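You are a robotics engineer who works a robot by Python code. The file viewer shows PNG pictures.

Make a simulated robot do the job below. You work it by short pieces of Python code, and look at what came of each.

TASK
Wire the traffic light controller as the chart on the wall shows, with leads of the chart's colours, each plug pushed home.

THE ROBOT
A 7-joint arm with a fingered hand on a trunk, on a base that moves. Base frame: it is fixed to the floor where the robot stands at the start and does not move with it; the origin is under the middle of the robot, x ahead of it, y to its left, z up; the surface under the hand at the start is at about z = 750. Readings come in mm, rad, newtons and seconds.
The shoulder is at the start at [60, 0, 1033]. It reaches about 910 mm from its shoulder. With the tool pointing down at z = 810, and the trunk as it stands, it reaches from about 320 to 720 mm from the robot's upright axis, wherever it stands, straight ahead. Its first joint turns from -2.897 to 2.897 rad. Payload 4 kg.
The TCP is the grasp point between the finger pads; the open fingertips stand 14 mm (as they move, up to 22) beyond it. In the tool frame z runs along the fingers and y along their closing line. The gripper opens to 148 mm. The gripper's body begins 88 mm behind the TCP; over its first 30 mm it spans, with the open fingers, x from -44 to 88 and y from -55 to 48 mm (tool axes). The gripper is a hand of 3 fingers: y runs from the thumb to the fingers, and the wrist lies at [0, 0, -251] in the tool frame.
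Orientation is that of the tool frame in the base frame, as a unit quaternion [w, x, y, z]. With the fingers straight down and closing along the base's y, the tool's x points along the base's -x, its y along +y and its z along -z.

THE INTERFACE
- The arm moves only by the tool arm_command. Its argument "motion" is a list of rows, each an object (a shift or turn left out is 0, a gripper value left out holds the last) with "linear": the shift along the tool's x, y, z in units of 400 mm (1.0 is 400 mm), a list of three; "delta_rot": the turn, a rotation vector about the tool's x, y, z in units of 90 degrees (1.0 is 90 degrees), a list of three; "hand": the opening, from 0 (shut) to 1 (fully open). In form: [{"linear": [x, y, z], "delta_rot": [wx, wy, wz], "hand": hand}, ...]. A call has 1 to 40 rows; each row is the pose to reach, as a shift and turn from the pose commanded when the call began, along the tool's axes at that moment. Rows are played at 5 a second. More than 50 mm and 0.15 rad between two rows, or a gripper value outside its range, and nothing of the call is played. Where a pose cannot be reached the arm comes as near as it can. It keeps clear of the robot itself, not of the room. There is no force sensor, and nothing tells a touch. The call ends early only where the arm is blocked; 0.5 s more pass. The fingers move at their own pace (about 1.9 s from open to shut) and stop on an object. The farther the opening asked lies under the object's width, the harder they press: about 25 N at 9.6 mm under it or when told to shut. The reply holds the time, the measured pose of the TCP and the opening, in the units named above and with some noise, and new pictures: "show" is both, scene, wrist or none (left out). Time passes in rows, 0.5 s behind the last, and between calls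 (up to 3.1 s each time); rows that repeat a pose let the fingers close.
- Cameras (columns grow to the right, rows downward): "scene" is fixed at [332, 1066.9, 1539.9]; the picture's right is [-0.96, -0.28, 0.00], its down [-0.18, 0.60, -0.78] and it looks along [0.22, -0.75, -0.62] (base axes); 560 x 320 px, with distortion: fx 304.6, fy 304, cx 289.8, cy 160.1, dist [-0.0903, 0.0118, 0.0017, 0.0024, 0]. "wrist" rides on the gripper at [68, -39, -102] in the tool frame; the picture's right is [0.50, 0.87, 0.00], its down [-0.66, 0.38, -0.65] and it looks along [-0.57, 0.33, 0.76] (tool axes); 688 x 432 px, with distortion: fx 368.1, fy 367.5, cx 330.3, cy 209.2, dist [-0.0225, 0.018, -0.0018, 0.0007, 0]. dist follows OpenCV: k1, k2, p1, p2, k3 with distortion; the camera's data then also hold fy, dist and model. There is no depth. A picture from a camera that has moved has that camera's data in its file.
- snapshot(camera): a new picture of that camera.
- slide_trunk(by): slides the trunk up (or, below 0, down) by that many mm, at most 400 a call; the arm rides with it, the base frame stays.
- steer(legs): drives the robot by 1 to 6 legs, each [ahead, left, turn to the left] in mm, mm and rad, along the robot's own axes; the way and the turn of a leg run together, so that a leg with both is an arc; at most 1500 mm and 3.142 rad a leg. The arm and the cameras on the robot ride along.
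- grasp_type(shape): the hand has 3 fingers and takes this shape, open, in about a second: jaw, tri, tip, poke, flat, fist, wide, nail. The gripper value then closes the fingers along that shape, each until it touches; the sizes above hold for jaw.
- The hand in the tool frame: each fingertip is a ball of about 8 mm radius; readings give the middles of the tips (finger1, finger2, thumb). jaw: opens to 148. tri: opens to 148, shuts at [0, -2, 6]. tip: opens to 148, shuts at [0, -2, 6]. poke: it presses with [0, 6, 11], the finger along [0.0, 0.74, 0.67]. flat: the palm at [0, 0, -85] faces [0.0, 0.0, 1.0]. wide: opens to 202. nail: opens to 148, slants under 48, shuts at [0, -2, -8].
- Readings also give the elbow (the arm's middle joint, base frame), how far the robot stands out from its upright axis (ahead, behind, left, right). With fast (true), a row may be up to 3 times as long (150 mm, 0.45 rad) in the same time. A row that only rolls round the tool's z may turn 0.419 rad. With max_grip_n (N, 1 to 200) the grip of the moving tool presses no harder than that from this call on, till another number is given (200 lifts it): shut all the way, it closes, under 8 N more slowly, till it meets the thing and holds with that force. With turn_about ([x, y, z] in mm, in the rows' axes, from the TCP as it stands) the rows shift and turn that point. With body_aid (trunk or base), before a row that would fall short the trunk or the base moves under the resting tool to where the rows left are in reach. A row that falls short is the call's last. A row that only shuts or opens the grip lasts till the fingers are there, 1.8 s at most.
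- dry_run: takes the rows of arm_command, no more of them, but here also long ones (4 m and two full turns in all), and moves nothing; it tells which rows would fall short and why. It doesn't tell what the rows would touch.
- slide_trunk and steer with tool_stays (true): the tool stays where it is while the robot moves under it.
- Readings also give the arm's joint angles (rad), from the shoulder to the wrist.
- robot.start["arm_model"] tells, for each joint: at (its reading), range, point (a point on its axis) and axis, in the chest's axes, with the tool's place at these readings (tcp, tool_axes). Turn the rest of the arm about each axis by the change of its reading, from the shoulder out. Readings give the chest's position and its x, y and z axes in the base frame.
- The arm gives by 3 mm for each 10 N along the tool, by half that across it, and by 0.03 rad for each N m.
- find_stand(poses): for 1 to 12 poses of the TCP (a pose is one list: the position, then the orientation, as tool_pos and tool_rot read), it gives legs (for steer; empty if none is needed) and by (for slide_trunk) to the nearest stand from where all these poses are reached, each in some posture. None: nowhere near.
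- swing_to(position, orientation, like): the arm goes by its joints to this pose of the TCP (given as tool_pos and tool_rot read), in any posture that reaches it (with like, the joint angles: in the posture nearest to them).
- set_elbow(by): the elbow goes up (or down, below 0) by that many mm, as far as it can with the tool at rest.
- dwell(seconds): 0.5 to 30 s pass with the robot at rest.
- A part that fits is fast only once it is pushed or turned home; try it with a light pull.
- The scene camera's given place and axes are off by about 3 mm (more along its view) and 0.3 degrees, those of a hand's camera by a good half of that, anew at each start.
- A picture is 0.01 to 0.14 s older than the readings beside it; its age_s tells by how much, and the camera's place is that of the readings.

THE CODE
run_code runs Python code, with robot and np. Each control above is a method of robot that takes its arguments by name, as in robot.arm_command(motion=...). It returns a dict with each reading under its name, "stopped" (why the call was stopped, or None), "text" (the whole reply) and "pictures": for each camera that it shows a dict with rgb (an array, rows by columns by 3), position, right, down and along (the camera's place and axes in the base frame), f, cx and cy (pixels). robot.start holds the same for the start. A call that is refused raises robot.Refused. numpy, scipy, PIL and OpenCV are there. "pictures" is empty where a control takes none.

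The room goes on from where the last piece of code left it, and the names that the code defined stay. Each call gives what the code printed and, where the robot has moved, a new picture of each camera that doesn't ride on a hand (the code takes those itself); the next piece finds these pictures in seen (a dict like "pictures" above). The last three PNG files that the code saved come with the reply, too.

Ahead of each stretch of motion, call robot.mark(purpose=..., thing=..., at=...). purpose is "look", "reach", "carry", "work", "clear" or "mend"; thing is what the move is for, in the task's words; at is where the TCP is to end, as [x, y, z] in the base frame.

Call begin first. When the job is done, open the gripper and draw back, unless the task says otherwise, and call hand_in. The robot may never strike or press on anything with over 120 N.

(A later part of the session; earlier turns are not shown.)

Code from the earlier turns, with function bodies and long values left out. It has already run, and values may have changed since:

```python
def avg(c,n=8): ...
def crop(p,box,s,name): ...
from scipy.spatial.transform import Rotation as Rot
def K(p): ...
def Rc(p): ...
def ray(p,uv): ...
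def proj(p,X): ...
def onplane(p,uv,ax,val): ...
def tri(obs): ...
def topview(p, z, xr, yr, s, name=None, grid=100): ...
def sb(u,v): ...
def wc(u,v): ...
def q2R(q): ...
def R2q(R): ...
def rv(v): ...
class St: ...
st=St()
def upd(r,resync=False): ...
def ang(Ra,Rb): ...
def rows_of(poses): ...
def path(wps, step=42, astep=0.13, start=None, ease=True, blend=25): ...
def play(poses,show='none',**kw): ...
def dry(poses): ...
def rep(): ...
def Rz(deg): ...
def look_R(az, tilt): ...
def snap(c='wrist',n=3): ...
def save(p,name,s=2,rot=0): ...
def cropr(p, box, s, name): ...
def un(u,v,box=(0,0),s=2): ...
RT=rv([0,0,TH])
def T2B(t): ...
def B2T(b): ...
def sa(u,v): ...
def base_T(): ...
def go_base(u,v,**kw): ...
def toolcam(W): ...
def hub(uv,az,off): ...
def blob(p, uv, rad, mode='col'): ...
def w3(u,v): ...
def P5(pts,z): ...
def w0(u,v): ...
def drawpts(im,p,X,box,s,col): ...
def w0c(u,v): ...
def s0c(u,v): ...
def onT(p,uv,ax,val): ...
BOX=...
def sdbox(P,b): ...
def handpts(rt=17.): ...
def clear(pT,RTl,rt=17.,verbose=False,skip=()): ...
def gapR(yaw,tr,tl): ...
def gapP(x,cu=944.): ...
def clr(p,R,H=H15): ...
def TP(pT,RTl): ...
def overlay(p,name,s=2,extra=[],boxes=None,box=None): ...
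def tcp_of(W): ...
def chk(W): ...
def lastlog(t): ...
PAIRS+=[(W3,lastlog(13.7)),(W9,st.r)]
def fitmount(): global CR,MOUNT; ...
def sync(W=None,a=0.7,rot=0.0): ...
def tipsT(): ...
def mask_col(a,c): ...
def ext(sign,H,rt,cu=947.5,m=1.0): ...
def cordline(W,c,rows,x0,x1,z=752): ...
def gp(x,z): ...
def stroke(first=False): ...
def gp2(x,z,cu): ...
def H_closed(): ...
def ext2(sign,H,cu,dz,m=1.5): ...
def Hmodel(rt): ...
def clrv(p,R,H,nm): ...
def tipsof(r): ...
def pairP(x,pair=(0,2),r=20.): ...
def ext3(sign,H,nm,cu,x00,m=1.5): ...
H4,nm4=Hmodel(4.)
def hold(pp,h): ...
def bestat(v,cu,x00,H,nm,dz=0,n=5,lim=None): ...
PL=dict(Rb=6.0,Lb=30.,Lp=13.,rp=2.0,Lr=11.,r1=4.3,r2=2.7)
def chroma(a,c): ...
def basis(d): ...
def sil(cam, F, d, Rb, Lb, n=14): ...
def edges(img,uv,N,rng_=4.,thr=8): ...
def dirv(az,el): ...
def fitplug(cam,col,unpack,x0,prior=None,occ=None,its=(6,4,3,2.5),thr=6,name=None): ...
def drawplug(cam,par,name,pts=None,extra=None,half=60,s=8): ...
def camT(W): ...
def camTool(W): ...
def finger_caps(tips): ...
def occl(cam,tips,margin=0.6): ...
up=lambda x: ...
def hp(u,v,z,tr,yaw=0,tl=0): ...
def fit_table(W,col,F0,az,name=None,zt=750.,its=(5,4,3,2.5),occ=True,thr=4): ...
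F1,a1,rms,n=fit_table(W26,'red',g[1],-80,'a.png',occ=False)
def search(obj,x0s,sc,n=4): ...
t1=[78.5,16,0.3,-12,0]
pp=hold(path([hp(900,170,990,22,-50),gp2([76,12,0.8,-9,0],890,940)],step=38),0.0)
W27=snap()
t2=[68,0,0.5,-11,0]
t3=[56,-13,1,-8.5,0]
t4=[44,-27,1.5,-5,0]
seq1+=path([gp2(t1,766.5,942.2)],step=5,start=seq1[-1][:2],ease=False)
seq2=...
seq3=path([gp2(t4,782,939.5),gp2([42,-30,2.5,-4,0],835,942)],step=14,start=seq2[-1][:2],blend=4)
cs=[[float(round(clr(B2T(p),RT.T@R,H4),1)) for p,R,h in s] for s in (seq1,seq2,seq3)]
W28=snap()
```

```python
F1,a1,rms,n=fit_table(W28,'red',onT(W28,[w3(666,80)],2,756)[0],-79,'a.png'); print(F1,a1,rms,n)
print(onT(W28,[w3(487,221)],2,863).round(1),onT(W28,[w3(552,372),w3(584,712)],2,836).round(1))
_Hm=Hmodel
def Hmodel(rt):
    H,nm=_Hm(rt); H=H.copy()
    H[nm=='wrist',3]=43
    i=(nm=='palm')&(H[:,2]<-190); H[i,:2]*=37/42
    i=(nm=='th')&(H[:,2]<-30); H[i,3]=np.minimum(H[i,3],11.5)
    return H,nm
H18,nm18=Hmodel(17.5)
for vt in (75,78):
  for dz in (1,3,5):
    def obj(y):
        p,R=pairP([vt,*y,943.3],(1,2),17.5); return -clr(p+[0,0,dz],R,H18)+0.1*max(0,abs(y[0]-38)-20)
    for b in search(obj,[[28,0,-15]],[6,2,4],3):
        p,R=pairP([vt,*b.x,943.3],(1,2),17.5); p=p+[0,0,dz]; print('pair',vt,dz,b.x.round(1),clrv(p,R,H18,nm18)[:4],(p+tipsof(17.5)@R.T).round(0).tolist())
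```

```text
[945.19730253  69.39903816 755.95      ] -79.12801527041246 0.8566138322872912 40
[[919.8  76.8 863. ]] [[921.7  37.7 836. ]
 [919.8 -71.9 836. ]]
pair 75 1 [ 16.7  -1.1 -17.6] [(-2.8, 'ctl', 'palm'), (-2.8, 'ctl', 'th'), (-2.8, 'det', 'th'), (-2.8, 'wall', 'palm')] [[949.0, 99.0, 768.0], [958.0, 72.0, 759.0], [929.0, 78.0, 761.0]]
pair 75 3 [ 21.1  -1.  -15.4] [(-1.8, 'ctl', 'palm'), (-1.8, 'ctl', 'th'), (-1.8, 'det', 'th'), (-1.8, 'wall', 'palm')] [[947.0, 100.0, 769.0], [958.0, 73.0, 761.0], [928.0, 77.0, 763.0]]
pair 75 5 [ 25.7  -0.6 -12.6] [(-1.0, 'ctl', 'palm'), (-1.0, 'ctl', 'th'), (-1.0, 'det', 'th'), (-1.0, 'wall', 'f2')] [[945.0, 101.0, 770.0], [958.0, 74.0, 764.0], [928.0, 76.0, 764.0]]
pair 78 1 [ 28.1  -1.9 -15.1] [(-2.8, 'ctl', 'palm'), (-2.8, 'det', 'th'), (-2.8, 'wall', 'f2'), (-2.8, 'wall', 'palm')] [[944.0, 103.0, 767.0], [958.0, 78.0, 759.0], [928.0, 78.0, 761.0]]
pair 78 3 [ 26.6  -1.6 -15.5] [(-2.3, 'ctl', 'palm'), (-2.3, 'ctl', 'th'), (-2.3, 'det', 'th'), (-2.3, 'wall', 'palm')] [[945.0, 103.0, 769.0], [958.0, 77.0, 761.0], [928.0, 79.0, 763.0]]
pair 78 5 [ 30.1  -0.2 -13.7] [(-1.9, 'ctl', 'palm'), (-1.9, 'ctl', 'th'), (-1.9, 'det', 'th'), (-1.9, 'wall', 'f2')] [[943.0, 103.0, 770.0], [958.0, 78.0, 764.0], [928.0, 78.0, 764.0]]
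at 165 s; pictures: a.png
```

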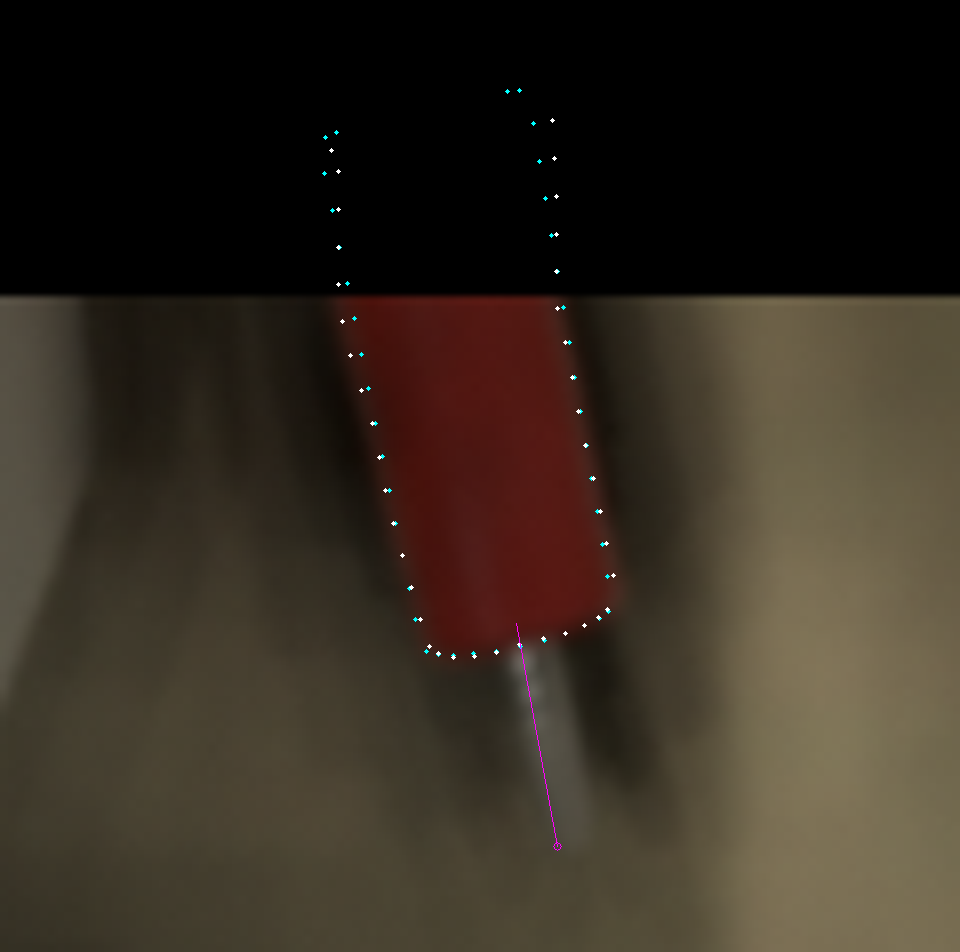

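```python
_edges=edges
def edges(img,uv,N,rng_=4.,thr=8):
    e=_edges(img,uv,N,rng_,thr); e[(uv[:,0]<5)|(uv[:,1]<5)|(uv[:,0]>img.shape[1]-6)|(uv[:,1]>img.shape[0]-6)]=np.nan; return e
F1,a1,rms,n=fit_table(W28,'red',F1,-79); print(F1,a1,rms,n)
BOX['ctl']=([790,77,750],[919.5,416.5,863]); BOX['det']=([790,-70.5,750],[920,38.7,836]); BOX['wall']=([993.7,-2000,0],[1200,2000,3000])
def clr2(p,R,H,nm,soft=1.5):
    P=p+H[:,:3]@R.T; add=np.isin(nm,['f1','f2','th'])*soft
    return min((sdbox(P,b)-H[:,3]+add).min() for b in BOX.values())
for vt in (74,76.5):
  uc=F1[0]-(vt-F1[1])*np.tan(np.radians(a1+90))
  for dz in (2,3.5,5):
    def obj(y):
        p,R=pairP([vt,*y,uc],(1,2),17.5); return -clr2(p+[0,0,dz],R,H18,nm18)+0.05*max(0,abs(y[0]-40)-12)
    for b in search(obj,[[28,0,-15]],[6,2,4],3):
        p,R=pairP([vt,*b.x,uc],(1,2),17.5); p=p+[0,0,dz]; print('pair',vt,round(uc,1),dz,b.x.round(1),clrv(p,R,H18,nm18)[:5],(p+tipsof(17.5)@R.T).round(1).tolist())
```

```text
[945.57019687  69.49199559 755.95      ] -76.16370348749344 0.2011182449638064 27
pair 74 944.5 2 [ 21.6  -0.7 -16.2] [(-3.1, 'det', 'th'), (-1.6, 'ctl', 'palm'), (-1.6, 'wall', 'palm'), (-0.7, 'ctl', 'th'), (-0.2, 'wall', 'f2')] [[948.3, 98.9, 768.2], [959.5, 71.9, 760.2], [929.5, 76.1, 761.8]]
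pair 74 944.5 3.5 [ 16.5   0.1 -18. ] [(-2.1, 'ctl', 'th'), (-2.1, 'det', 'th'), (-0.6, 'ctl', 'palm'), (-0.6, 'wall', 'palm'), (2.4, 'wall', 'f2')] [[950.6, 98.3, 770.4], [959.2, 70.6, 761.4], [929.7, 77.4, 763.6]]
pair 74 944.5 5 [ 18.9   0.2 -16.5] [(-1.6, 'ctl', 'th'), (-1.6, 'det', 'th'), (-0.1, 'ctl', 'palm'), (-0.1, 'wall', 'palm'), (1.6, 'wall', 'f2')] [[949.5, 98.7, 771.3], [959.3, 71.2, 763.2], [929.6, 76.8, 764.8]]
pair 76.5 943.8 2 [ 25.3  -1.3 -16.3] [(-3.0, 'det', 'th'), (-1.9, 'ctl', 'th'), (-1.5, 'ctl', 'palm'), (-1.5, 'wall', 'palm'), (-1.3, 'wall', 'f2')] [[946.0, 101.6, 768.3], [958.9, 75.4, 760.3], [928.7, 77.6, 761.7]]
pair 76.5 943.8 3.5 [ 22.6  -0.8 -17.3] [(-2.5, 'ctl', 'th'), (-2.5, 'det', 'th'), (-1.0, 'ctl', 'palm'), (-1.0, 'wall', 'palm'), (-0.0, 'wall', 'f2')] [[947.2, 101.4, 770.2], [958.9, 74.7, 761.7], [928.8, 78.3, 763.3]]
pair 76.5 943.8 5 [ 25.1  -0.8 -15.8] [(-2.1, 'ctl', 'th'), (-2.1, 'det', 'th'), (-0.8, 'wall', 'f2'), (-0.6, 'ctl', 'palm'), (-0.6, 'wall', 'palm')] [[946.1, 101.7, 771.1], [958.9, 75.3, 763.4], [928.7, 77.7, 764.6]]
at 165 s; pictures: none, as the robot has not moved
```

```python
H11,nm11=Hmodel(11.5)
def gpose(v,u,yaw,tr,tl,z,r=11.5):
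    p,R=pairP([v,yaw,tr,tl,u],(1,2),r); return p+[0,0,z-759],R
GS=[]
for v,u,yaw in ((75,944.2,22),(66,945,12),(58,944,2),(50,941.5,-8),(43,938.5,-16)):
    def obj(y):
        p,R=gpose(v,u,yaw,*y,765.5); t=p+tipsof(11.5)@R.T
        return -min(clr2(p,R,H11,nm11,0.5),2.5)+0.5*max(0,4-(t[0,2]-765.5))+0.25*abs(t[1,2]-t[2,2])
    b=search(obj,[[2,-12]],[2,4],3)[0]; p,R=gpose(v,u,yaw,*b.x,765.5); GS.append((v,u,yaw,*b.x))
    print(v,yaw,b.x.round(1),clrv(p,R,H11,nm11)[:4],(p+tipsof(11.5)@R.T).round(1).tolist())
```

```text
75 22 [ -0.2 -12.9] [(-0.3, 'det', 'th'), (0.2, 'ctl', 'palm'), (0.2, 'wall', 'palm'), (1.1, 'ctl', 'th')] [[946.6, 91.7, 769.3], [954.1, 73.7, 765.2], [934.3, 76.3, 765.8]]
66 12 [  0.9 -10.6] [(-0.1, 'det', 'th'), (0.4, 'ctl', 'palm'), (0.4, 'wall', 'palm'), (5.7, 'ctl', 'th')] [[950.3, 82.1, 768.6], [954.5, 62.9, 765.1], [935.5, 69.1, 765.9]]
58 2 [ 0.9 -9.2] [(0.1, 'det', 'th'), (0.6, 'ctl', 'palm'), (0.6, 'wall', 'palm'), (6.3, 'ctl', 'cam')] [[952.1, 73.0, 768.1], [952.8, 53.4, 764.9], [935.2, 62.6, 766.1]]
50 -8 [ 0.3 -7.6] [(0.7, 'det', 'th'), (1.2, 'ctl', 'palm'), (1.2, 'wall', 'palm'), (6.1, 'ctl', 'cam')] [[952.1, 63.5, 767.4], [949.3, 43.9, 764.7], [933.7, 56.1, 766.3]]
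43 -16 [ 0.2 -5.9] [(0.8, 'det', 'th'), (1.3, 'ctl', 'palm'), (3.5, 'wall', 'palm'), (4.7, 'ctl', 'cam')] [[950.9, 54.9, 766.8], [945.4, 35.9, 764.8], [931.6, 50.1, 766.2]]
at 165 s; pictures: none, as the robot has not moved
```

```python
def G(g,z): return TP(*gpose(*g,z))
seq1=hold(path([G(GS[2],830),G(GS[0],800),G(GS[0],776)],step=22,blend=8),7/148)
seq1+=hold(path([G(GS[0],763)],step=5,start=seq1[-1][:2],ease=False),7/148)
seq2=path([G(g,763) for g in GS[1:]],step=4.5,astep=0.08,ease=False,start=seq1[-1][:2],blend=2)
seq3=path([G(GS[-1],782),gp2([42,-28,2.5,-4,0],828,942)],step=14,start=seq2[-1][:2],blend=4)
print([[float(round(clr(B2T(p),RT.T@R,H11),1)) for p,R,h in s] for s in (seq1,seq2,seq3)])
play(seq1); print(st.r['grip_width'],tipsT().tolist(),np.round(st.mp-st.p,1),np.round(Rot.from_matrix(st.mR@st.R.T).as_rotvec(),3))
play(hold(seq2,7/148)); print(st.r['grip_width'],tipsT().tolist(),np.round(st.mp-st.p,1),np.round(Rot.from_matrix(st.mR@st.R.T).as_rotvec(),3))
play(hold(seq3,7/148)); rep(); W29=snap(); chk(W29); PAIRS.append((W29,st.r)); save(W29,'a.png')
```

```text
[[6.7, 6.1, 4.6, 2.9, 0.9, 0.7, 0.8, 0.1, 0.2, 0.2, 0.2, 0.0, -2.3], [-2.1, -2.1, -1.9, -1.7, -1.5, -1.3, -1.1, -0.4, -0.1], [0.8, 2.3, 4.4, 4.8, 4.7, 4.6, 4.8]]
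7.3 [[948.2, 92.8, 770.1], [954.9, 74.9, 766.2], [935.6, 76.8, 767.1]] [0.2 0.6 3.2] [-0.004  0.005 -0.009]
8.4 [[951.0, 53.6, 763.5], [945.1, 39.6, 763.6], [932.6, 50.6, 764.1]] [ 0.7  0.4 -0.5] [-0.001  0.002  0.002]
t 172.9 pos [940.8, -39.9, 833.6] err [-1.  -0.9 -0.4] rerr [0.003 0.003 0.   ] w 7.1 tips [[10.9, 4.8, 6.4], [-9.8, 5.7, 5.8], [-0.5, -10.1, 5.7]] q [0.555, 1.246, 0.726, 1.089, -0.724, 1.018, 0.632] base [294.9, 124.7, -0.085]
cam-tcp minus cmd [ 0.5 -0.7  1. ] rot [ 0.0024  0.0027 -0.0012]  reading minus cmd [-1.  -1.  -0.4]
at 173 s; pictures: scene, a.png
```

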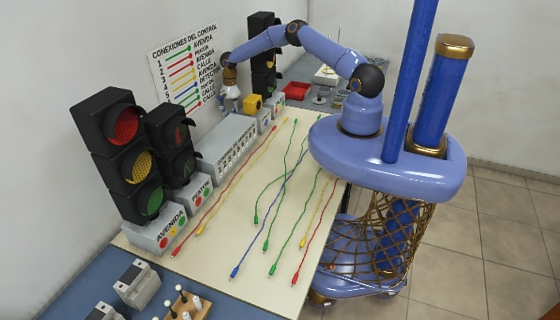

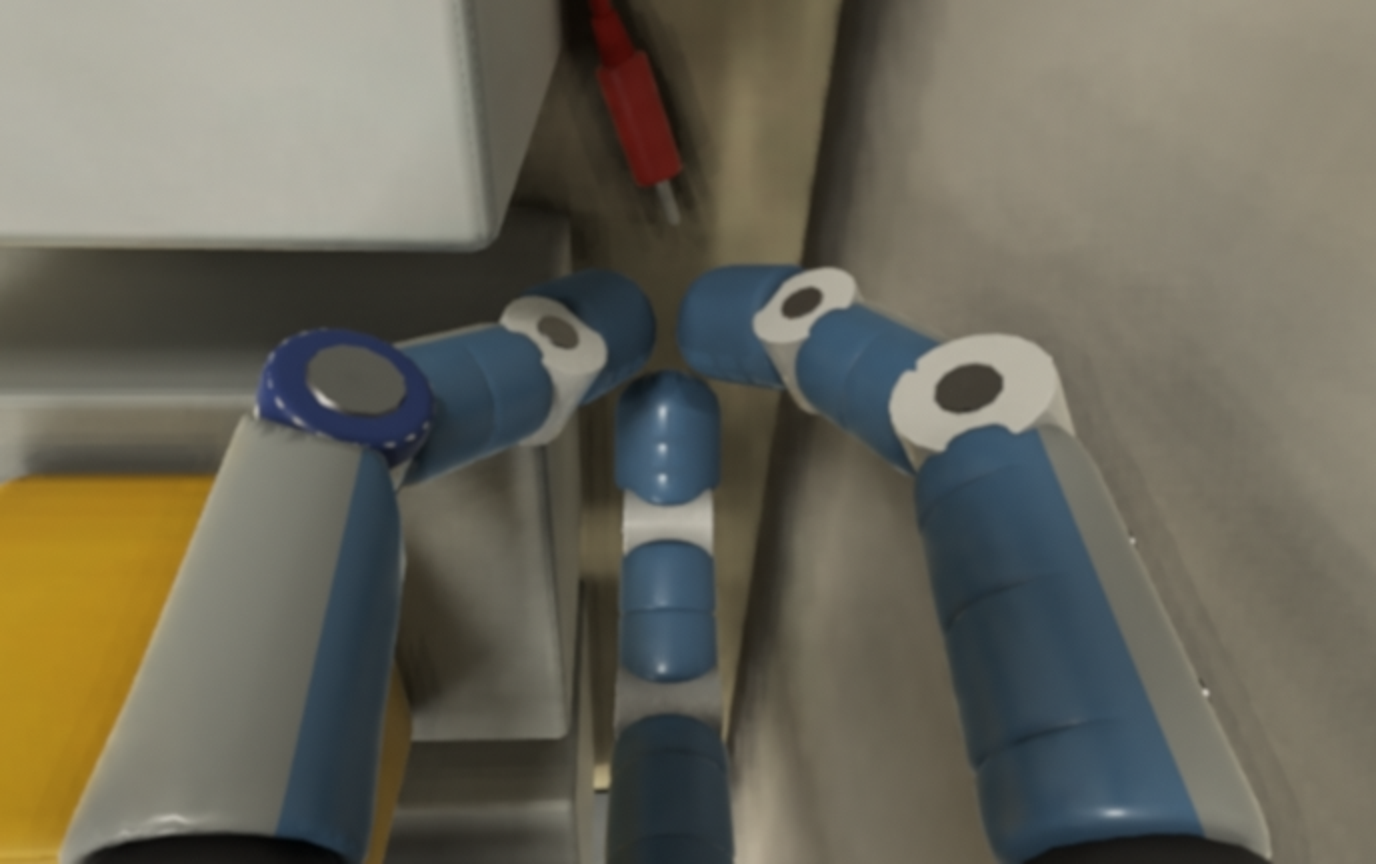

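```python
F1,a1,rms,n=fit_table(W29,'red',onT(W29,[w3(659,174)],2,756)[0],-72); print(F1,a1,rms,n)
d1=dirv(np.radians(a1),0); H19,nm19=Hmodel(19.)
def ppose(u,v,yaw,tr,tl,z,r):
    p,R=pairP([v,yaw,tr,tl,u],(0,2),r); return p+[0,0,z-759],R
c=F1-9*d1; print(c)
for yaw in (-20,-26,-32):
  for z in (762,764):
    def obj(y):
        p,R=ppose(c[0],c[1],yaw,*y,z,19); t=p+tipsof(19)@R.T
        return -min(clr2(p,R,H19,nm19,1.0),1.0)+1.0*max(0,758.5-t[1,2])+0.2*abs(t[0,2]-t[2,2])
    b=search(obj,[[1,-6]],[2,4],3)[0]; p,R=ppose(c[0],c[1],yaw,*b.x,z,19)
    print(yaw,z,b.x.round(1),clrv(p,R,H19,nm19)[:4],(p+tipsof(19)@R.T).round(1).tolist())
print('final')
for v,yaw in ((44,-34),(40,-38),(36,-40)):
    def obj(y):
        p,R=ppose(y[2],v,yaw,*y[:2],758.5,18); t=p+tipsof(18)@R.T
        return -min(clr2(p,R,H18,nm18,0.5),1.5)+0.7*max(0,759.5-t[1,2])+0.3*abs(t[0,2]-t[2,2])
    b=search(obj,[[1,0,942]],[2,4,2],3)[0]; p,R=ppose(b.x[2],v,yaw,*b.x[:2],758.5,18)
    print(v,yaw,b.x.round(1),clrv(p,R,H18,nm18)[:4],(p+tipsof(18)@R.T).round(1).tolist())
```

```text
[943.77565728  49.80452281 755.95      ] -69.49221972614829 0.3453551035422178 43
[940.62264615  58.23414444 755.95      ]
-20 762 [-1.1 -8.2] [(1.0, 'ctl', 'palm'), (1.0, 'wall', 'palm'), (1.6, 'det', 'th'), (3.0, 'wall', 'f1')] [[956.8, 61.1, 762.1], [945.6, 30.5, 757.9], [924.4, 55.4, 761.9]]
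-20 764 [-1.1 -8. ] [(1.0, 'ctl', 'palm'), (1.0, 'wall', 'palm'), (2.3, 'det', 'th'), (3.0, 'wall', 'f1')] [[956.8, 61.1, 764.1], [945.6, 30.5, 760.0], [924.4, 55.4, 763.9]]
-26 762 [-0.5 -7.6] [(1.0, 'ctl', 'palm'), (1.4, 'wall', 'f1'), (2.2, 'ctl', 'th'), (3.4, 'wall', 'palm')] [[957.0, 59.4, 762.0], [942.6, 30.1, 758.2], [924.2, 57.1, 762.0]]
-26 764 [-0.6 -9. ] [(1.3, 'wall', 'f1'), (2.7, 'ctl', 'palm'), (3.1, 'wall', 'palm'), (3.4, 'ctl', 'th')] [[957.0, 59.4, 764.0], [942.6, 30.2, 759.5], [924.2, 57.1, 764.0]]
-32 762 [  0.4 -10.2] [(-0.0, 'ctl', 'th'), (0.6, 'wall', 'f1'), (3.1, 'ctl', 'palm'), (5.9, 'det', 'f2')] [[957.1, 57.7, 762.0], [939.6, 30.2, 757.0], [924.2, 58.8, 762.0]]
-32 764 [  0.4 -10.3] [(0.1, 'ctl', 'th'), (0.6, 'wall', 'f1'), (3.6, 'ctl', 'palm'), (6.1, 'det', 'f2')] [[957.1, 57.7, 764.0], [939.6, 30.2, 758.9], [924.2, 58.8, 764.0]]
final
44 -34 [  1.7  -1.8 941.8] [(1.0, 'det', 'th'), (1.0, 'wall', 'f1'), (1.5, 'ctl', 'palm'), (4.0, 'det', 'f2')] [[957.3, 42.9, 758.9], [939.9, 17.1, 757.6], [926.2, 45.1, 758.1]]
40 -38 [  1.    2.3 942.2] [(-0.7, 'det', 'th'), (-0.7, 'wall', 'f1'), (-0.2, 'ctl', 'palm'), (1.9, 'det', 'f2')] [[957.6, 37.8, 758.9], [938.4, 13.3, 759.5], [926.7, 42.2, 758.1]]
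36 -40 [  5.1   3.4 946. ] [(-1.3, 'det', 'f2'), (-1.3, 'det', 'th'), (-1.3, 'wall', 'f1'), (-0.8, 'ctl', 'palm')] [[961.3, 33.4, 760.0], [941.4, 9.4, 759.7], [930.8, 38.6, 757.0]]
at 173 s; pictures: none, as the robot has not moved
```

```python
def PP(*a): return TP(*ppose(*a))
robot.mark(purpose='mend',thing='the fallen red lead: pinch its plug',at=PP(c[0],c[1],-24,-0.6,-7.8,762.3,17)[0].tolist())
seq1=hold(path([PP(c[0],c[1],-24,-0.3,-7.8,790,17),PP(c[0],c[1],-24,-0.6,-7.8,772,17),PP(c[0],c[1],-24,-0.6,-7.8,762.3,17)],step=14,blend=5),22/148)
print([float(round(clr(B2T(p),RT.T@R,H19),1)) for p,R,h in seq1])
play(seq1); print(st.r['grip_width'],tipsT().tolist(),np.round(st.mp-st.p,1))
Wa=snap(n=1); save(Wa,'a.png')
play([(st.p,st.R,0.0)]*3,max_grip_n=6); print(st.r['grip_width'],tipsT().tolist(),np.round(st.mp-st.p,1))
Wb=snap(n=1); save(Wb,'b.png')
```

```text
[2.3, 2.3, 2.3, 2.3, 2.2, 2.1, 0.3]
22.7 [[955.6, 60.5, 762.1], [942.0, 30.1, 758.6], [923.7, 56.0, 762.0]] [-0.9 -1.1 -0.1]
9.8 [[950.8, 56.3, 762.5], [939.3, 40.2, 762.2], [929.8, 53.3, 763.4]] [-1.8 -0.7  0.3]
at 176 s; pictures: scene, a.png, b.png
```

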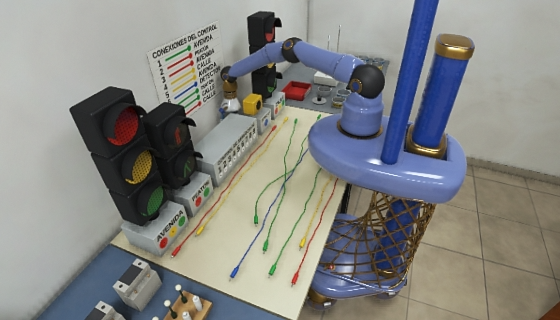

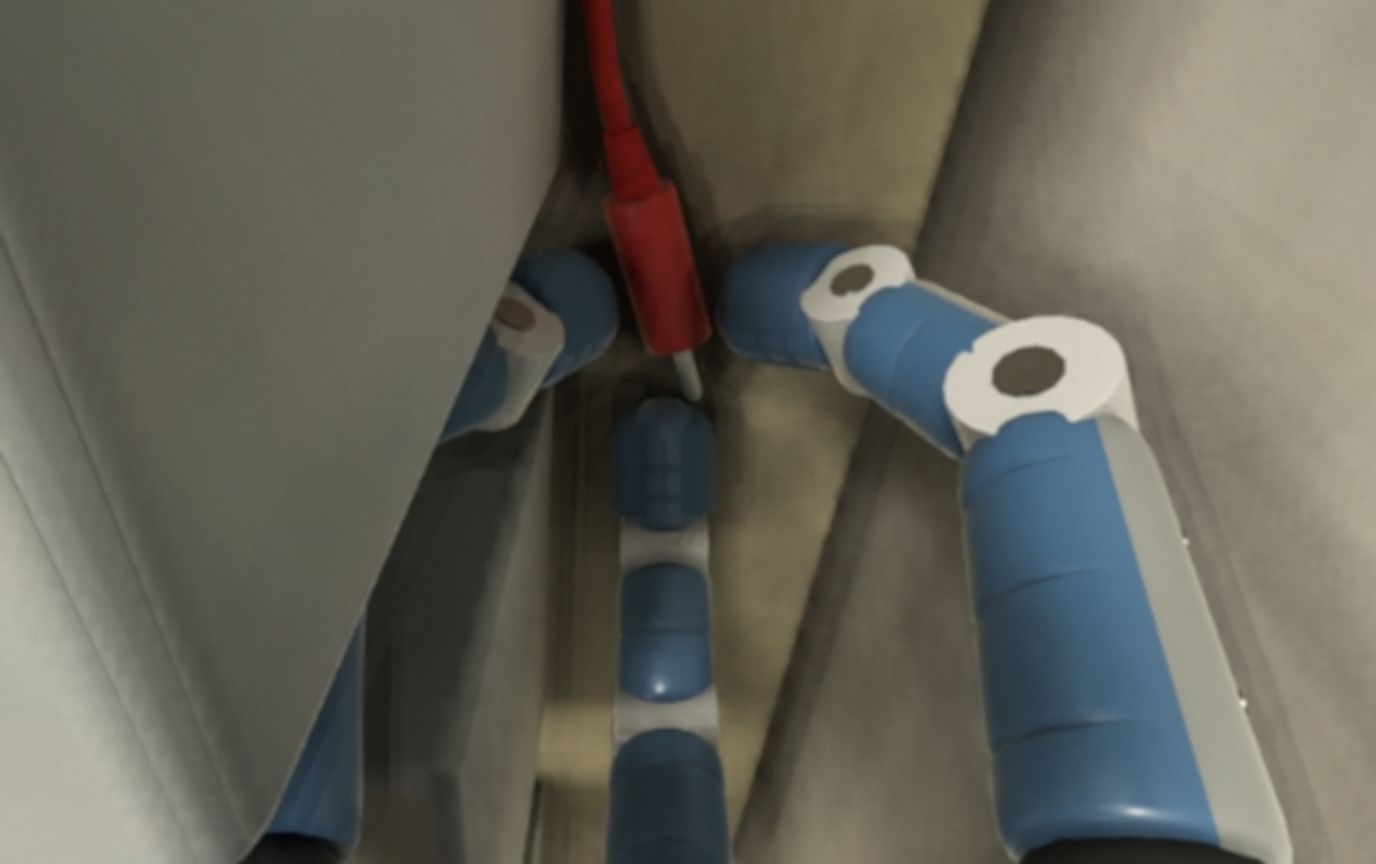

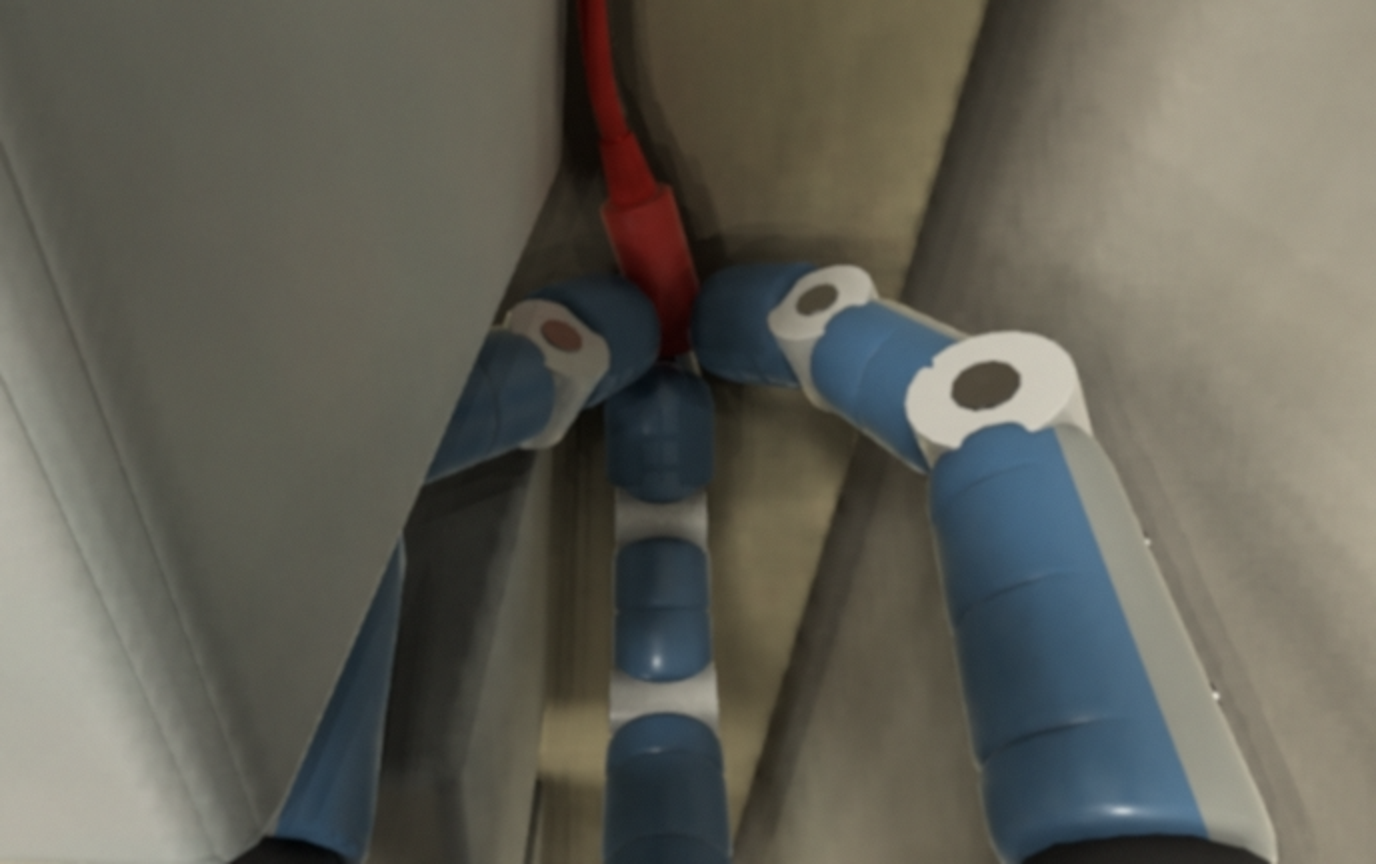

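```python
seq2=[(p,R,None) for p,R,h in path([PP(940,49,-30,0.8,-4,761.8,17),PP(940,42.5,-34,1.5,-1.2,761.5,17)],step=4,astep=0.06,ease=False,blend=2)]
print([float(round(clr(B2T(p),RT.T@R,H11),1)) for p,R,h in seq2])
play(seq2); print(st.r['grip_width'],tipsT().tolist(),np.round(st.mp-st.p,1))
play([(st.p,st.R,22/148)]); print(st.r['grip_width'],tipsT().tolist(),np.round(st.mp-st.p,1))
W30=snap(); save(W30,'a.png'); chk(W30)
```

```text
[0.4, 0.7, 1.4, -1.2]
8.8 [[948.9, 43.6, 763.0], [938.0, 27.5, 762.8], [929.1, 42.8, 763.5]] [-1.   2.7  1.1]
24.9 [[958.8, 43.3, 762.0], [938.6, 16.8, 761.5], [922.8, 46.8, 761.2]] [1.3 0.7 0.1]
cam-tcp minus cmd [1.9 1.1 1. ] rot [ 0.0007  0.0016 -0.0076]  reading minus cmd [1.2 0.8 0.1]
at 179 s; pictures: scene, a.png
```

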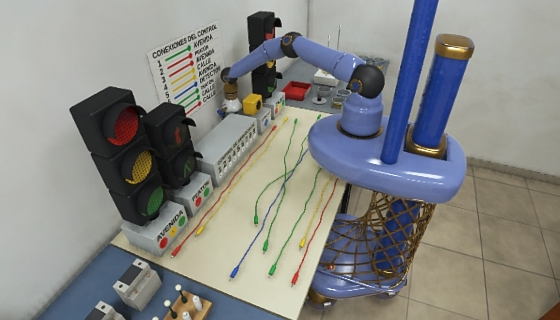

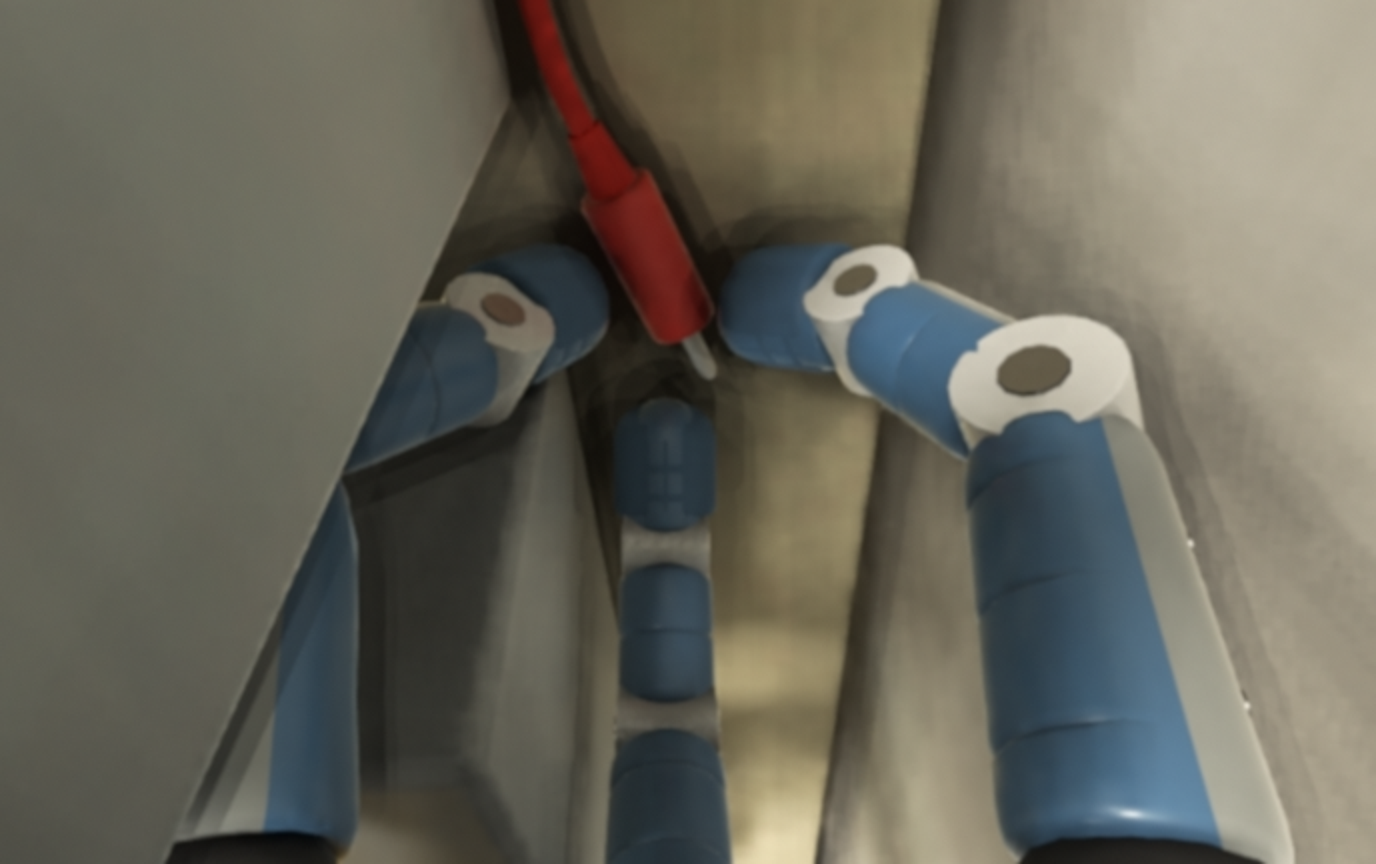

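```python
F1,a1,rms,n=fit_table(W30,'red',onT(W30,[w3(683,322)],2,756)[0],-70); print(F1,a1,rms,n)
cam=camT(W30); x,rms,n=fitplug(cam,'red',lambda x:(x[:3],dirv(x[3],0),PL['Rb'],PL['Lb']),[*F1,np.radians(a1)],thr=4); print(x.round(2),rms,n)
d1=dirv(np.radians(a1),0); c=F1-10*d1; print(c)
for yaw in (-16,-20,-24,-28):
    def obj(y):
        p,R=ppose(c[0],c[1],yaw,y[0],y[1],y[2],18.5); t=p+tipsof(18.5)@R.T
        return 3*max(0,0.5-clr2(p,R,H19,nm19,1.0))+3*max(0,758.5-t[:,2].min())+(t[0,2]+t[2,2])/2-758+0.2*abs(t[0,2]-t[2,2])
    b=search(obj,[[1,-4,760]],[1,3,1],3)[0]; p,R=ppose(c[0],c[1],yaw,*b.x,18.5)
    print(yaw,b.x.round(1),clrv(p,R,H19,nm19)[:4],(p+tipsof(18.5)@R.T).round(1).tolist())
```

```text
[944.65712709  38.06601396 755.95      ] -70.59654091089422 0.583726589098067 41
[944.63  39.14 757.67  -1.23] 0.4542179448366644 43
[941.33494633  47.49803999 755.95      ]
-16 [ -1.2  -1.3 765.2] [(-1.5, 'det', 'th'), (-0.5, 'ctl', 'cam'), (-0.5, 'wall', 'palm'), (0.6, 'ctl', 'palm')] [[956.9, 51.4, 764.9], [948.0, 20.6, 764.4], [925.8, 43.6, 765.4]]
-20 [ -1.   -2.1 763. ] [(-0.5, 'det', 'th'), (0.5, 'ctl', 'cam'), (0.5, 'wall', 'palm'), (1.2, 'ctl', 'palm')] [[957.1, 50.3, 762.8], [946.2, 20.2, 761.9], [925.6, 44.7, 763.1]]
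-24 [-1.000e+00 -7.000e-01  7.589e+02] [(0.5, 'ctl', 'cam'), (0.5, 'ctl', 'palm'), (1.0, 'wall', 'f1'), (1.1, 'det', 'th')] [[957.3, 49.2, 758.6], [944.2, 19.9, 758.5], [925.4, 45.8, 759.2]]
-28 [-1.000e-01 -1.700e+00  7.593e+02] [(0.5, 'ctl', 'palm'), (0.5, 'wall', 'f1'), (2.3, 'det', 'th'), (3.9, 'wall', 'palm')] [[957.3, 48.1, 759.3], [942.3, 19.8, 758.5], [925.3, 46.9, 759.3]]
at 179 s; pictures: none, as the robot has not moved
```

```python
robot.mark(purpose='reach',thing='the plug of the fallen red lead',at=PP(c[0],c[1],-25,-0.7,-1.2,758,17)[0].tolist())
play(hold(path([PP(c[0]-0.8,c[1]-0.3,-25,-0.7,-1.2,757.6,18)],step=3,astep=0.06,ease=False),22/148)); print(st.r['grip_width'],tipsT().tolist(),np.round(st.mp-st.p,1))
play([(st.p,st.R,0.0)]*3,max_grip_n=7); print(st.r['grip_width'],tipsT().tolist(),np.round(st.mp-st.p,1))
Wb=snap(n=1); save(Wb,'b.png')
```

```text
22.2 [[955.9, 48.9, 759.3], [940.8, 19.0, 760.7], [921.8, 47.3, 759.0]] [-0.9  0.1  2.4]
14.7 [[952.6, 46.9, 760.1], [939.9, 30.4, 762.7], [927.9, 44.5, 760.7]] [-1.1  1.3  1.7]
at 181 s; pictures: scene, b.png
```

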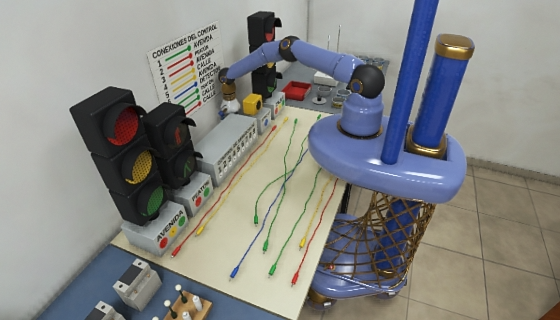

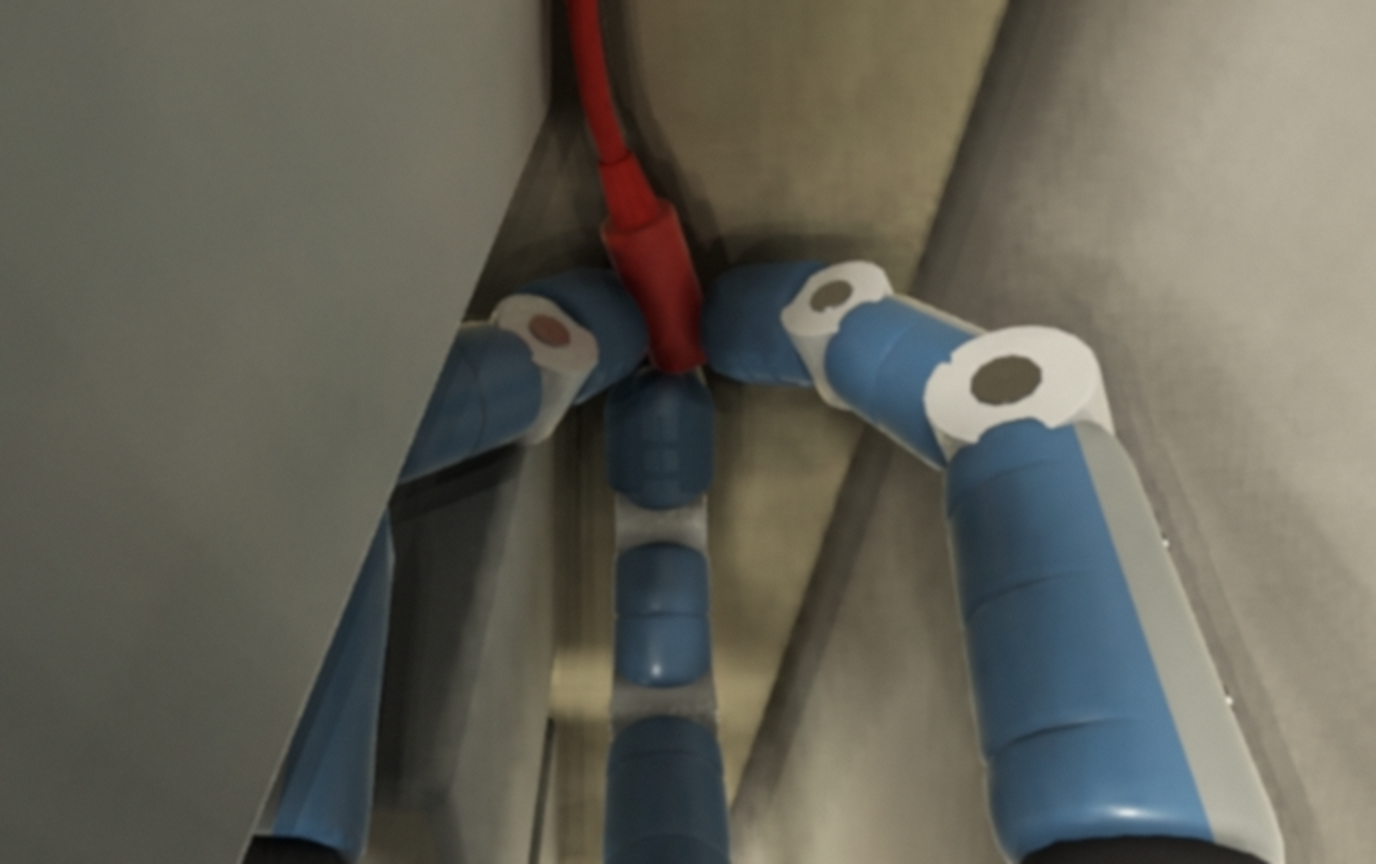

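```python
robot.mark(purpose='carry',thing='the red lead from behind the controller',at=T2B([800,240,1200]).tolist())
def nohand(pp): return [(p,R,None) for p,R,h in pp]
pp=path([PP(c[0]-0.8,c[1],-25,-0.3,-1.2,775,14)],step=6,ease=False)
pp+=path([PP(941,50,-25,1,-1,885,14),hp(880,130,925,3,-10),hp(810,200,1020,25,35),hp(800,240,1200,55,60)],step=28,astep=0.11,start=pp[-1][:2],blend=15)
print([float(round(clr(B2T(p),RT.T@R,H18),1)) for p,R,h in pp]); print(dry(nohand(pp)+[hp(800,260,1660,92,60)]))
play(nohand(pp[:3])); print(st.r['grip_width'],st.r['fingertips'])
play(nohand(pp[3:]),max_grip_n=10); rep()
W31=snap(); save(W31,'a.png'); S2=avg('scene',4); crop(S2,(110,0,350,220),5,'b.png')
```

```text
[0.2, 1.7, 3.0, 3.1, 3.3, 3.5, 3.8, 13.1, 27.0, 35.0, 43.6, 53.3, 64.4, 75.6, 86.9, 98.2, 109.6, 121.1, 132.9, 152.6, 159.0, 162.0, 163.7, 165.7, 167.8, 169.4, 170.2]
every row is in reach
fingertips at the last pose, as now bent (base frame): [[828.0, 202.0, 1654.0], [823.0, 188.0, 1669.0], [825.0, 178.0, 1654.0]]
12.5 [[13.1, 7.2, 5.3], [-9.9, 6.4, 4.0], [-0.3, -13.6, 5.7]]
t 187.6 pos [819.0, 170.1, 1200.9] err [ 1.4 -0.7  0.9] rerr [ 0.003  0.005 -0.   ] w 13.1 tips [[11.6, 6.0, 5.5], [-9.6, 4.8, 5.3], [-0.7, -12.0, 5.0]] q [1.749, 0.351, 2.276, 2.278, -1.435, 0.609, 0.457] base [294.9, 124.7, -0.085]
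at 188 s; pictures: scene, a.png, b.png
```

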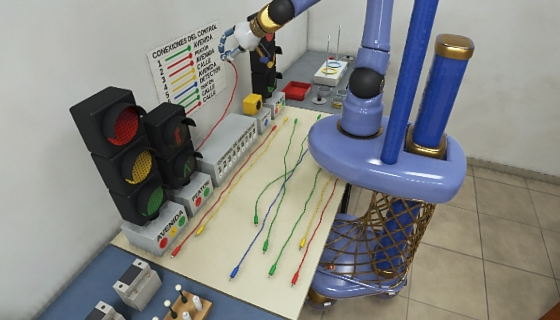

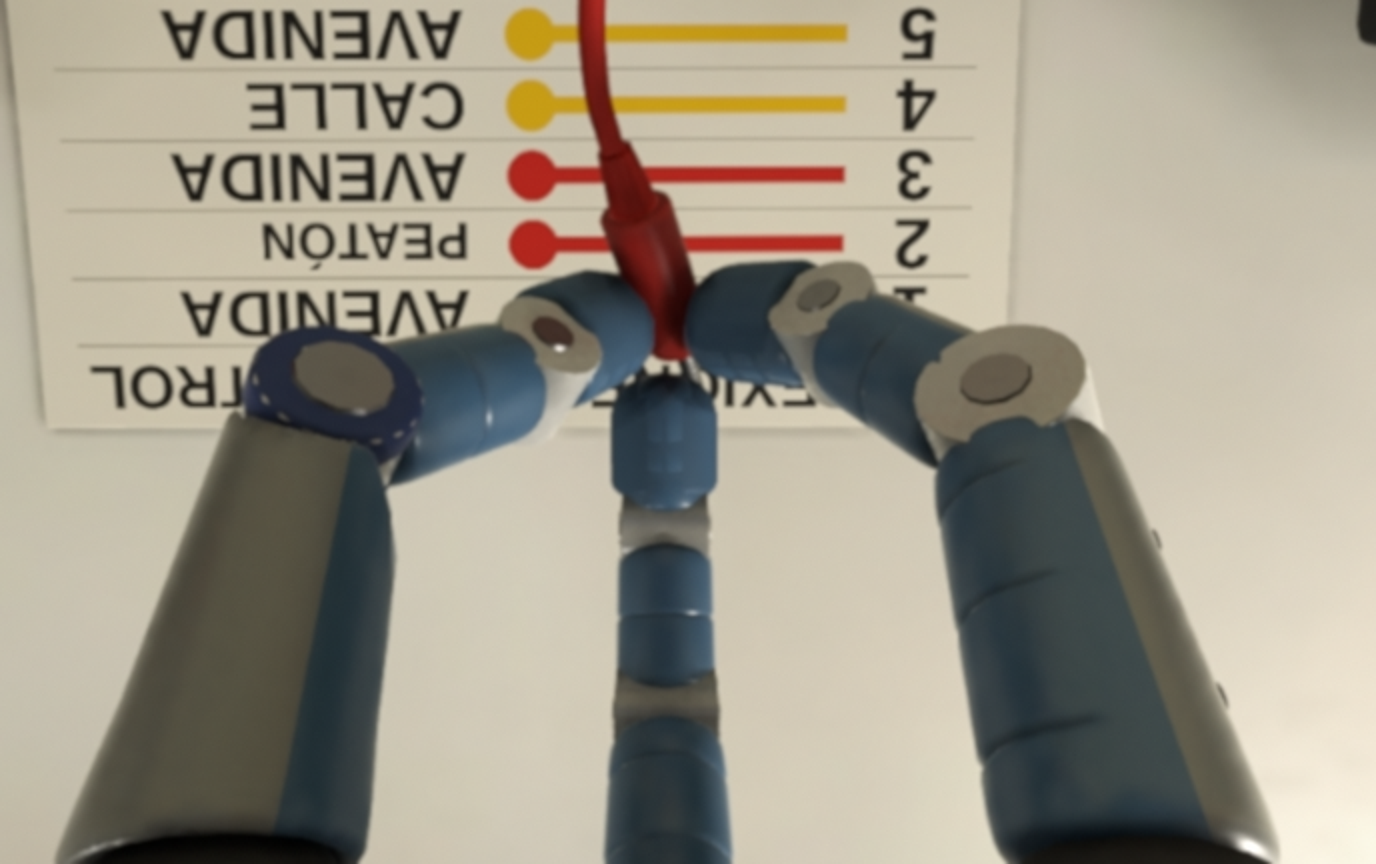

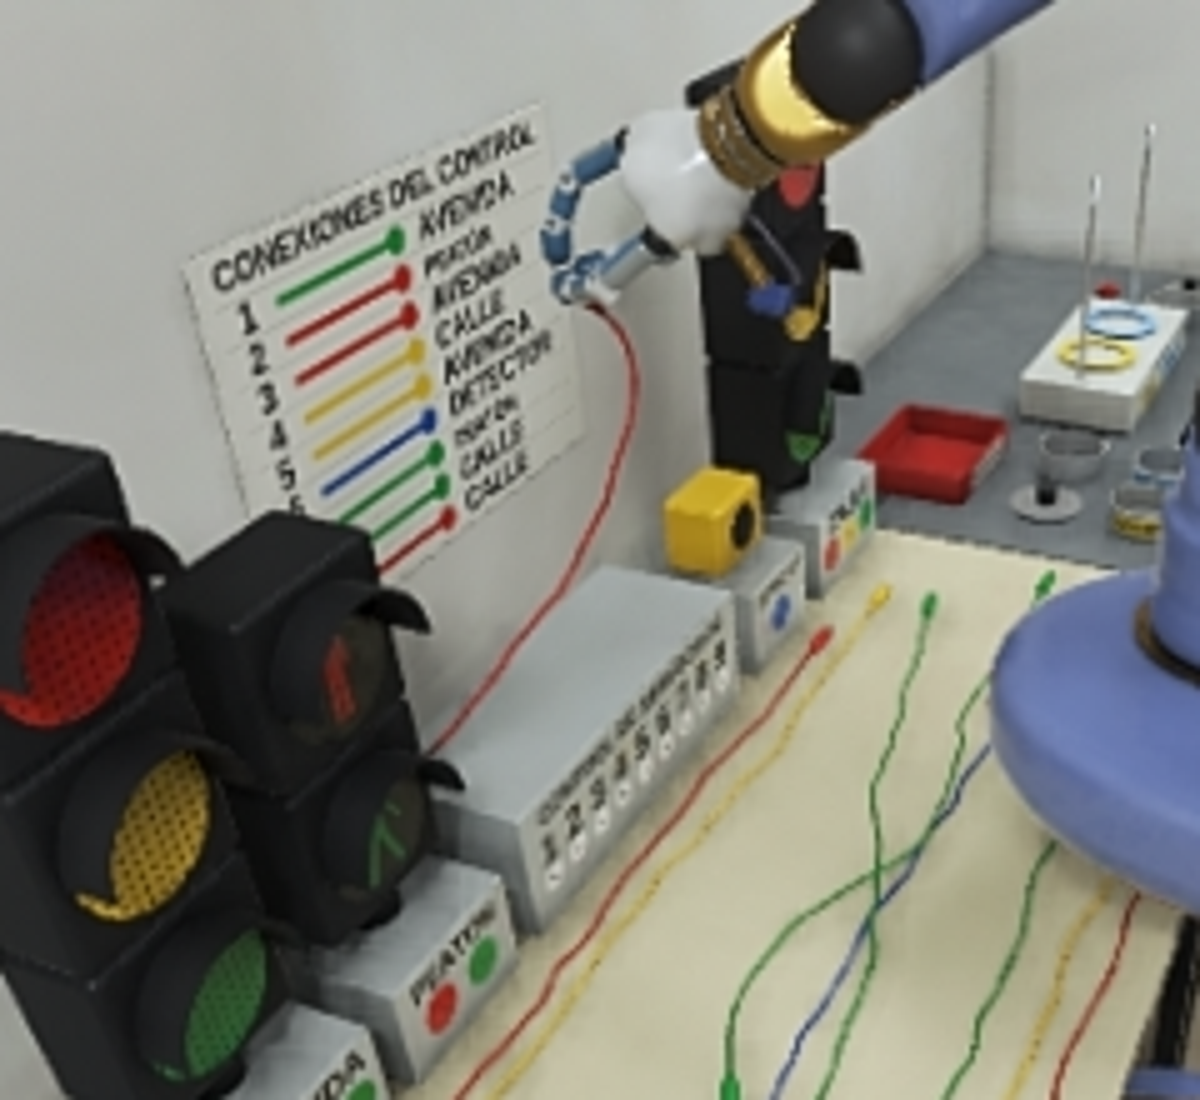

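```python
robot.mark(purpose='carry',thing='the red lead: set its plug on the table',at=T2B([690,170,765]).tolist())
pp=path([hp(740,210,1020,25,20),hp(695,175,830,0,-25),hp(690,170,785,0,-30)],step=42,astep=0.14,blend=25)
pp+=path([hp(690,170,767,0,-30)],step=8,start=pp[-1][:2],ease=False)
print([float(round(clr(B2T(p),RT.T@R,H18),1)) for p,R,h in pp])
play(nohand(pp),max_grip_n=6); rep()
W32=snap(); save(W32,'a.png'); S2=avg('scene',4); crop(S2,(150,60,350,220),6,'b.png')
```

```text
[174.4, 182.6, 178.6, 177.8, 180.2, 174.2, 152.2, 128.9, 105.5, 85.0, 69.6, 62.4, 54.5, 45.6, 47.7, 48.6, 48.6, 48.6, 48.6]
t 192.2 pos [701.6, 111.6, 766.7] err [-0.4  1.1 -0.3] rerr [-0.     0.009 -0.001] w 0.5 tips [[5.9, 3.7, 7.0], [-5.8, 3.6, 6.7], [-0.1, -5.6, 5.3]] q [0.274, 0.873, 0.368, 2.192, -1.185, 0.304, 1.665] base [294.9, 124.7, -0.085]
at 192 s; pictures: scene, a.png, b.png
```

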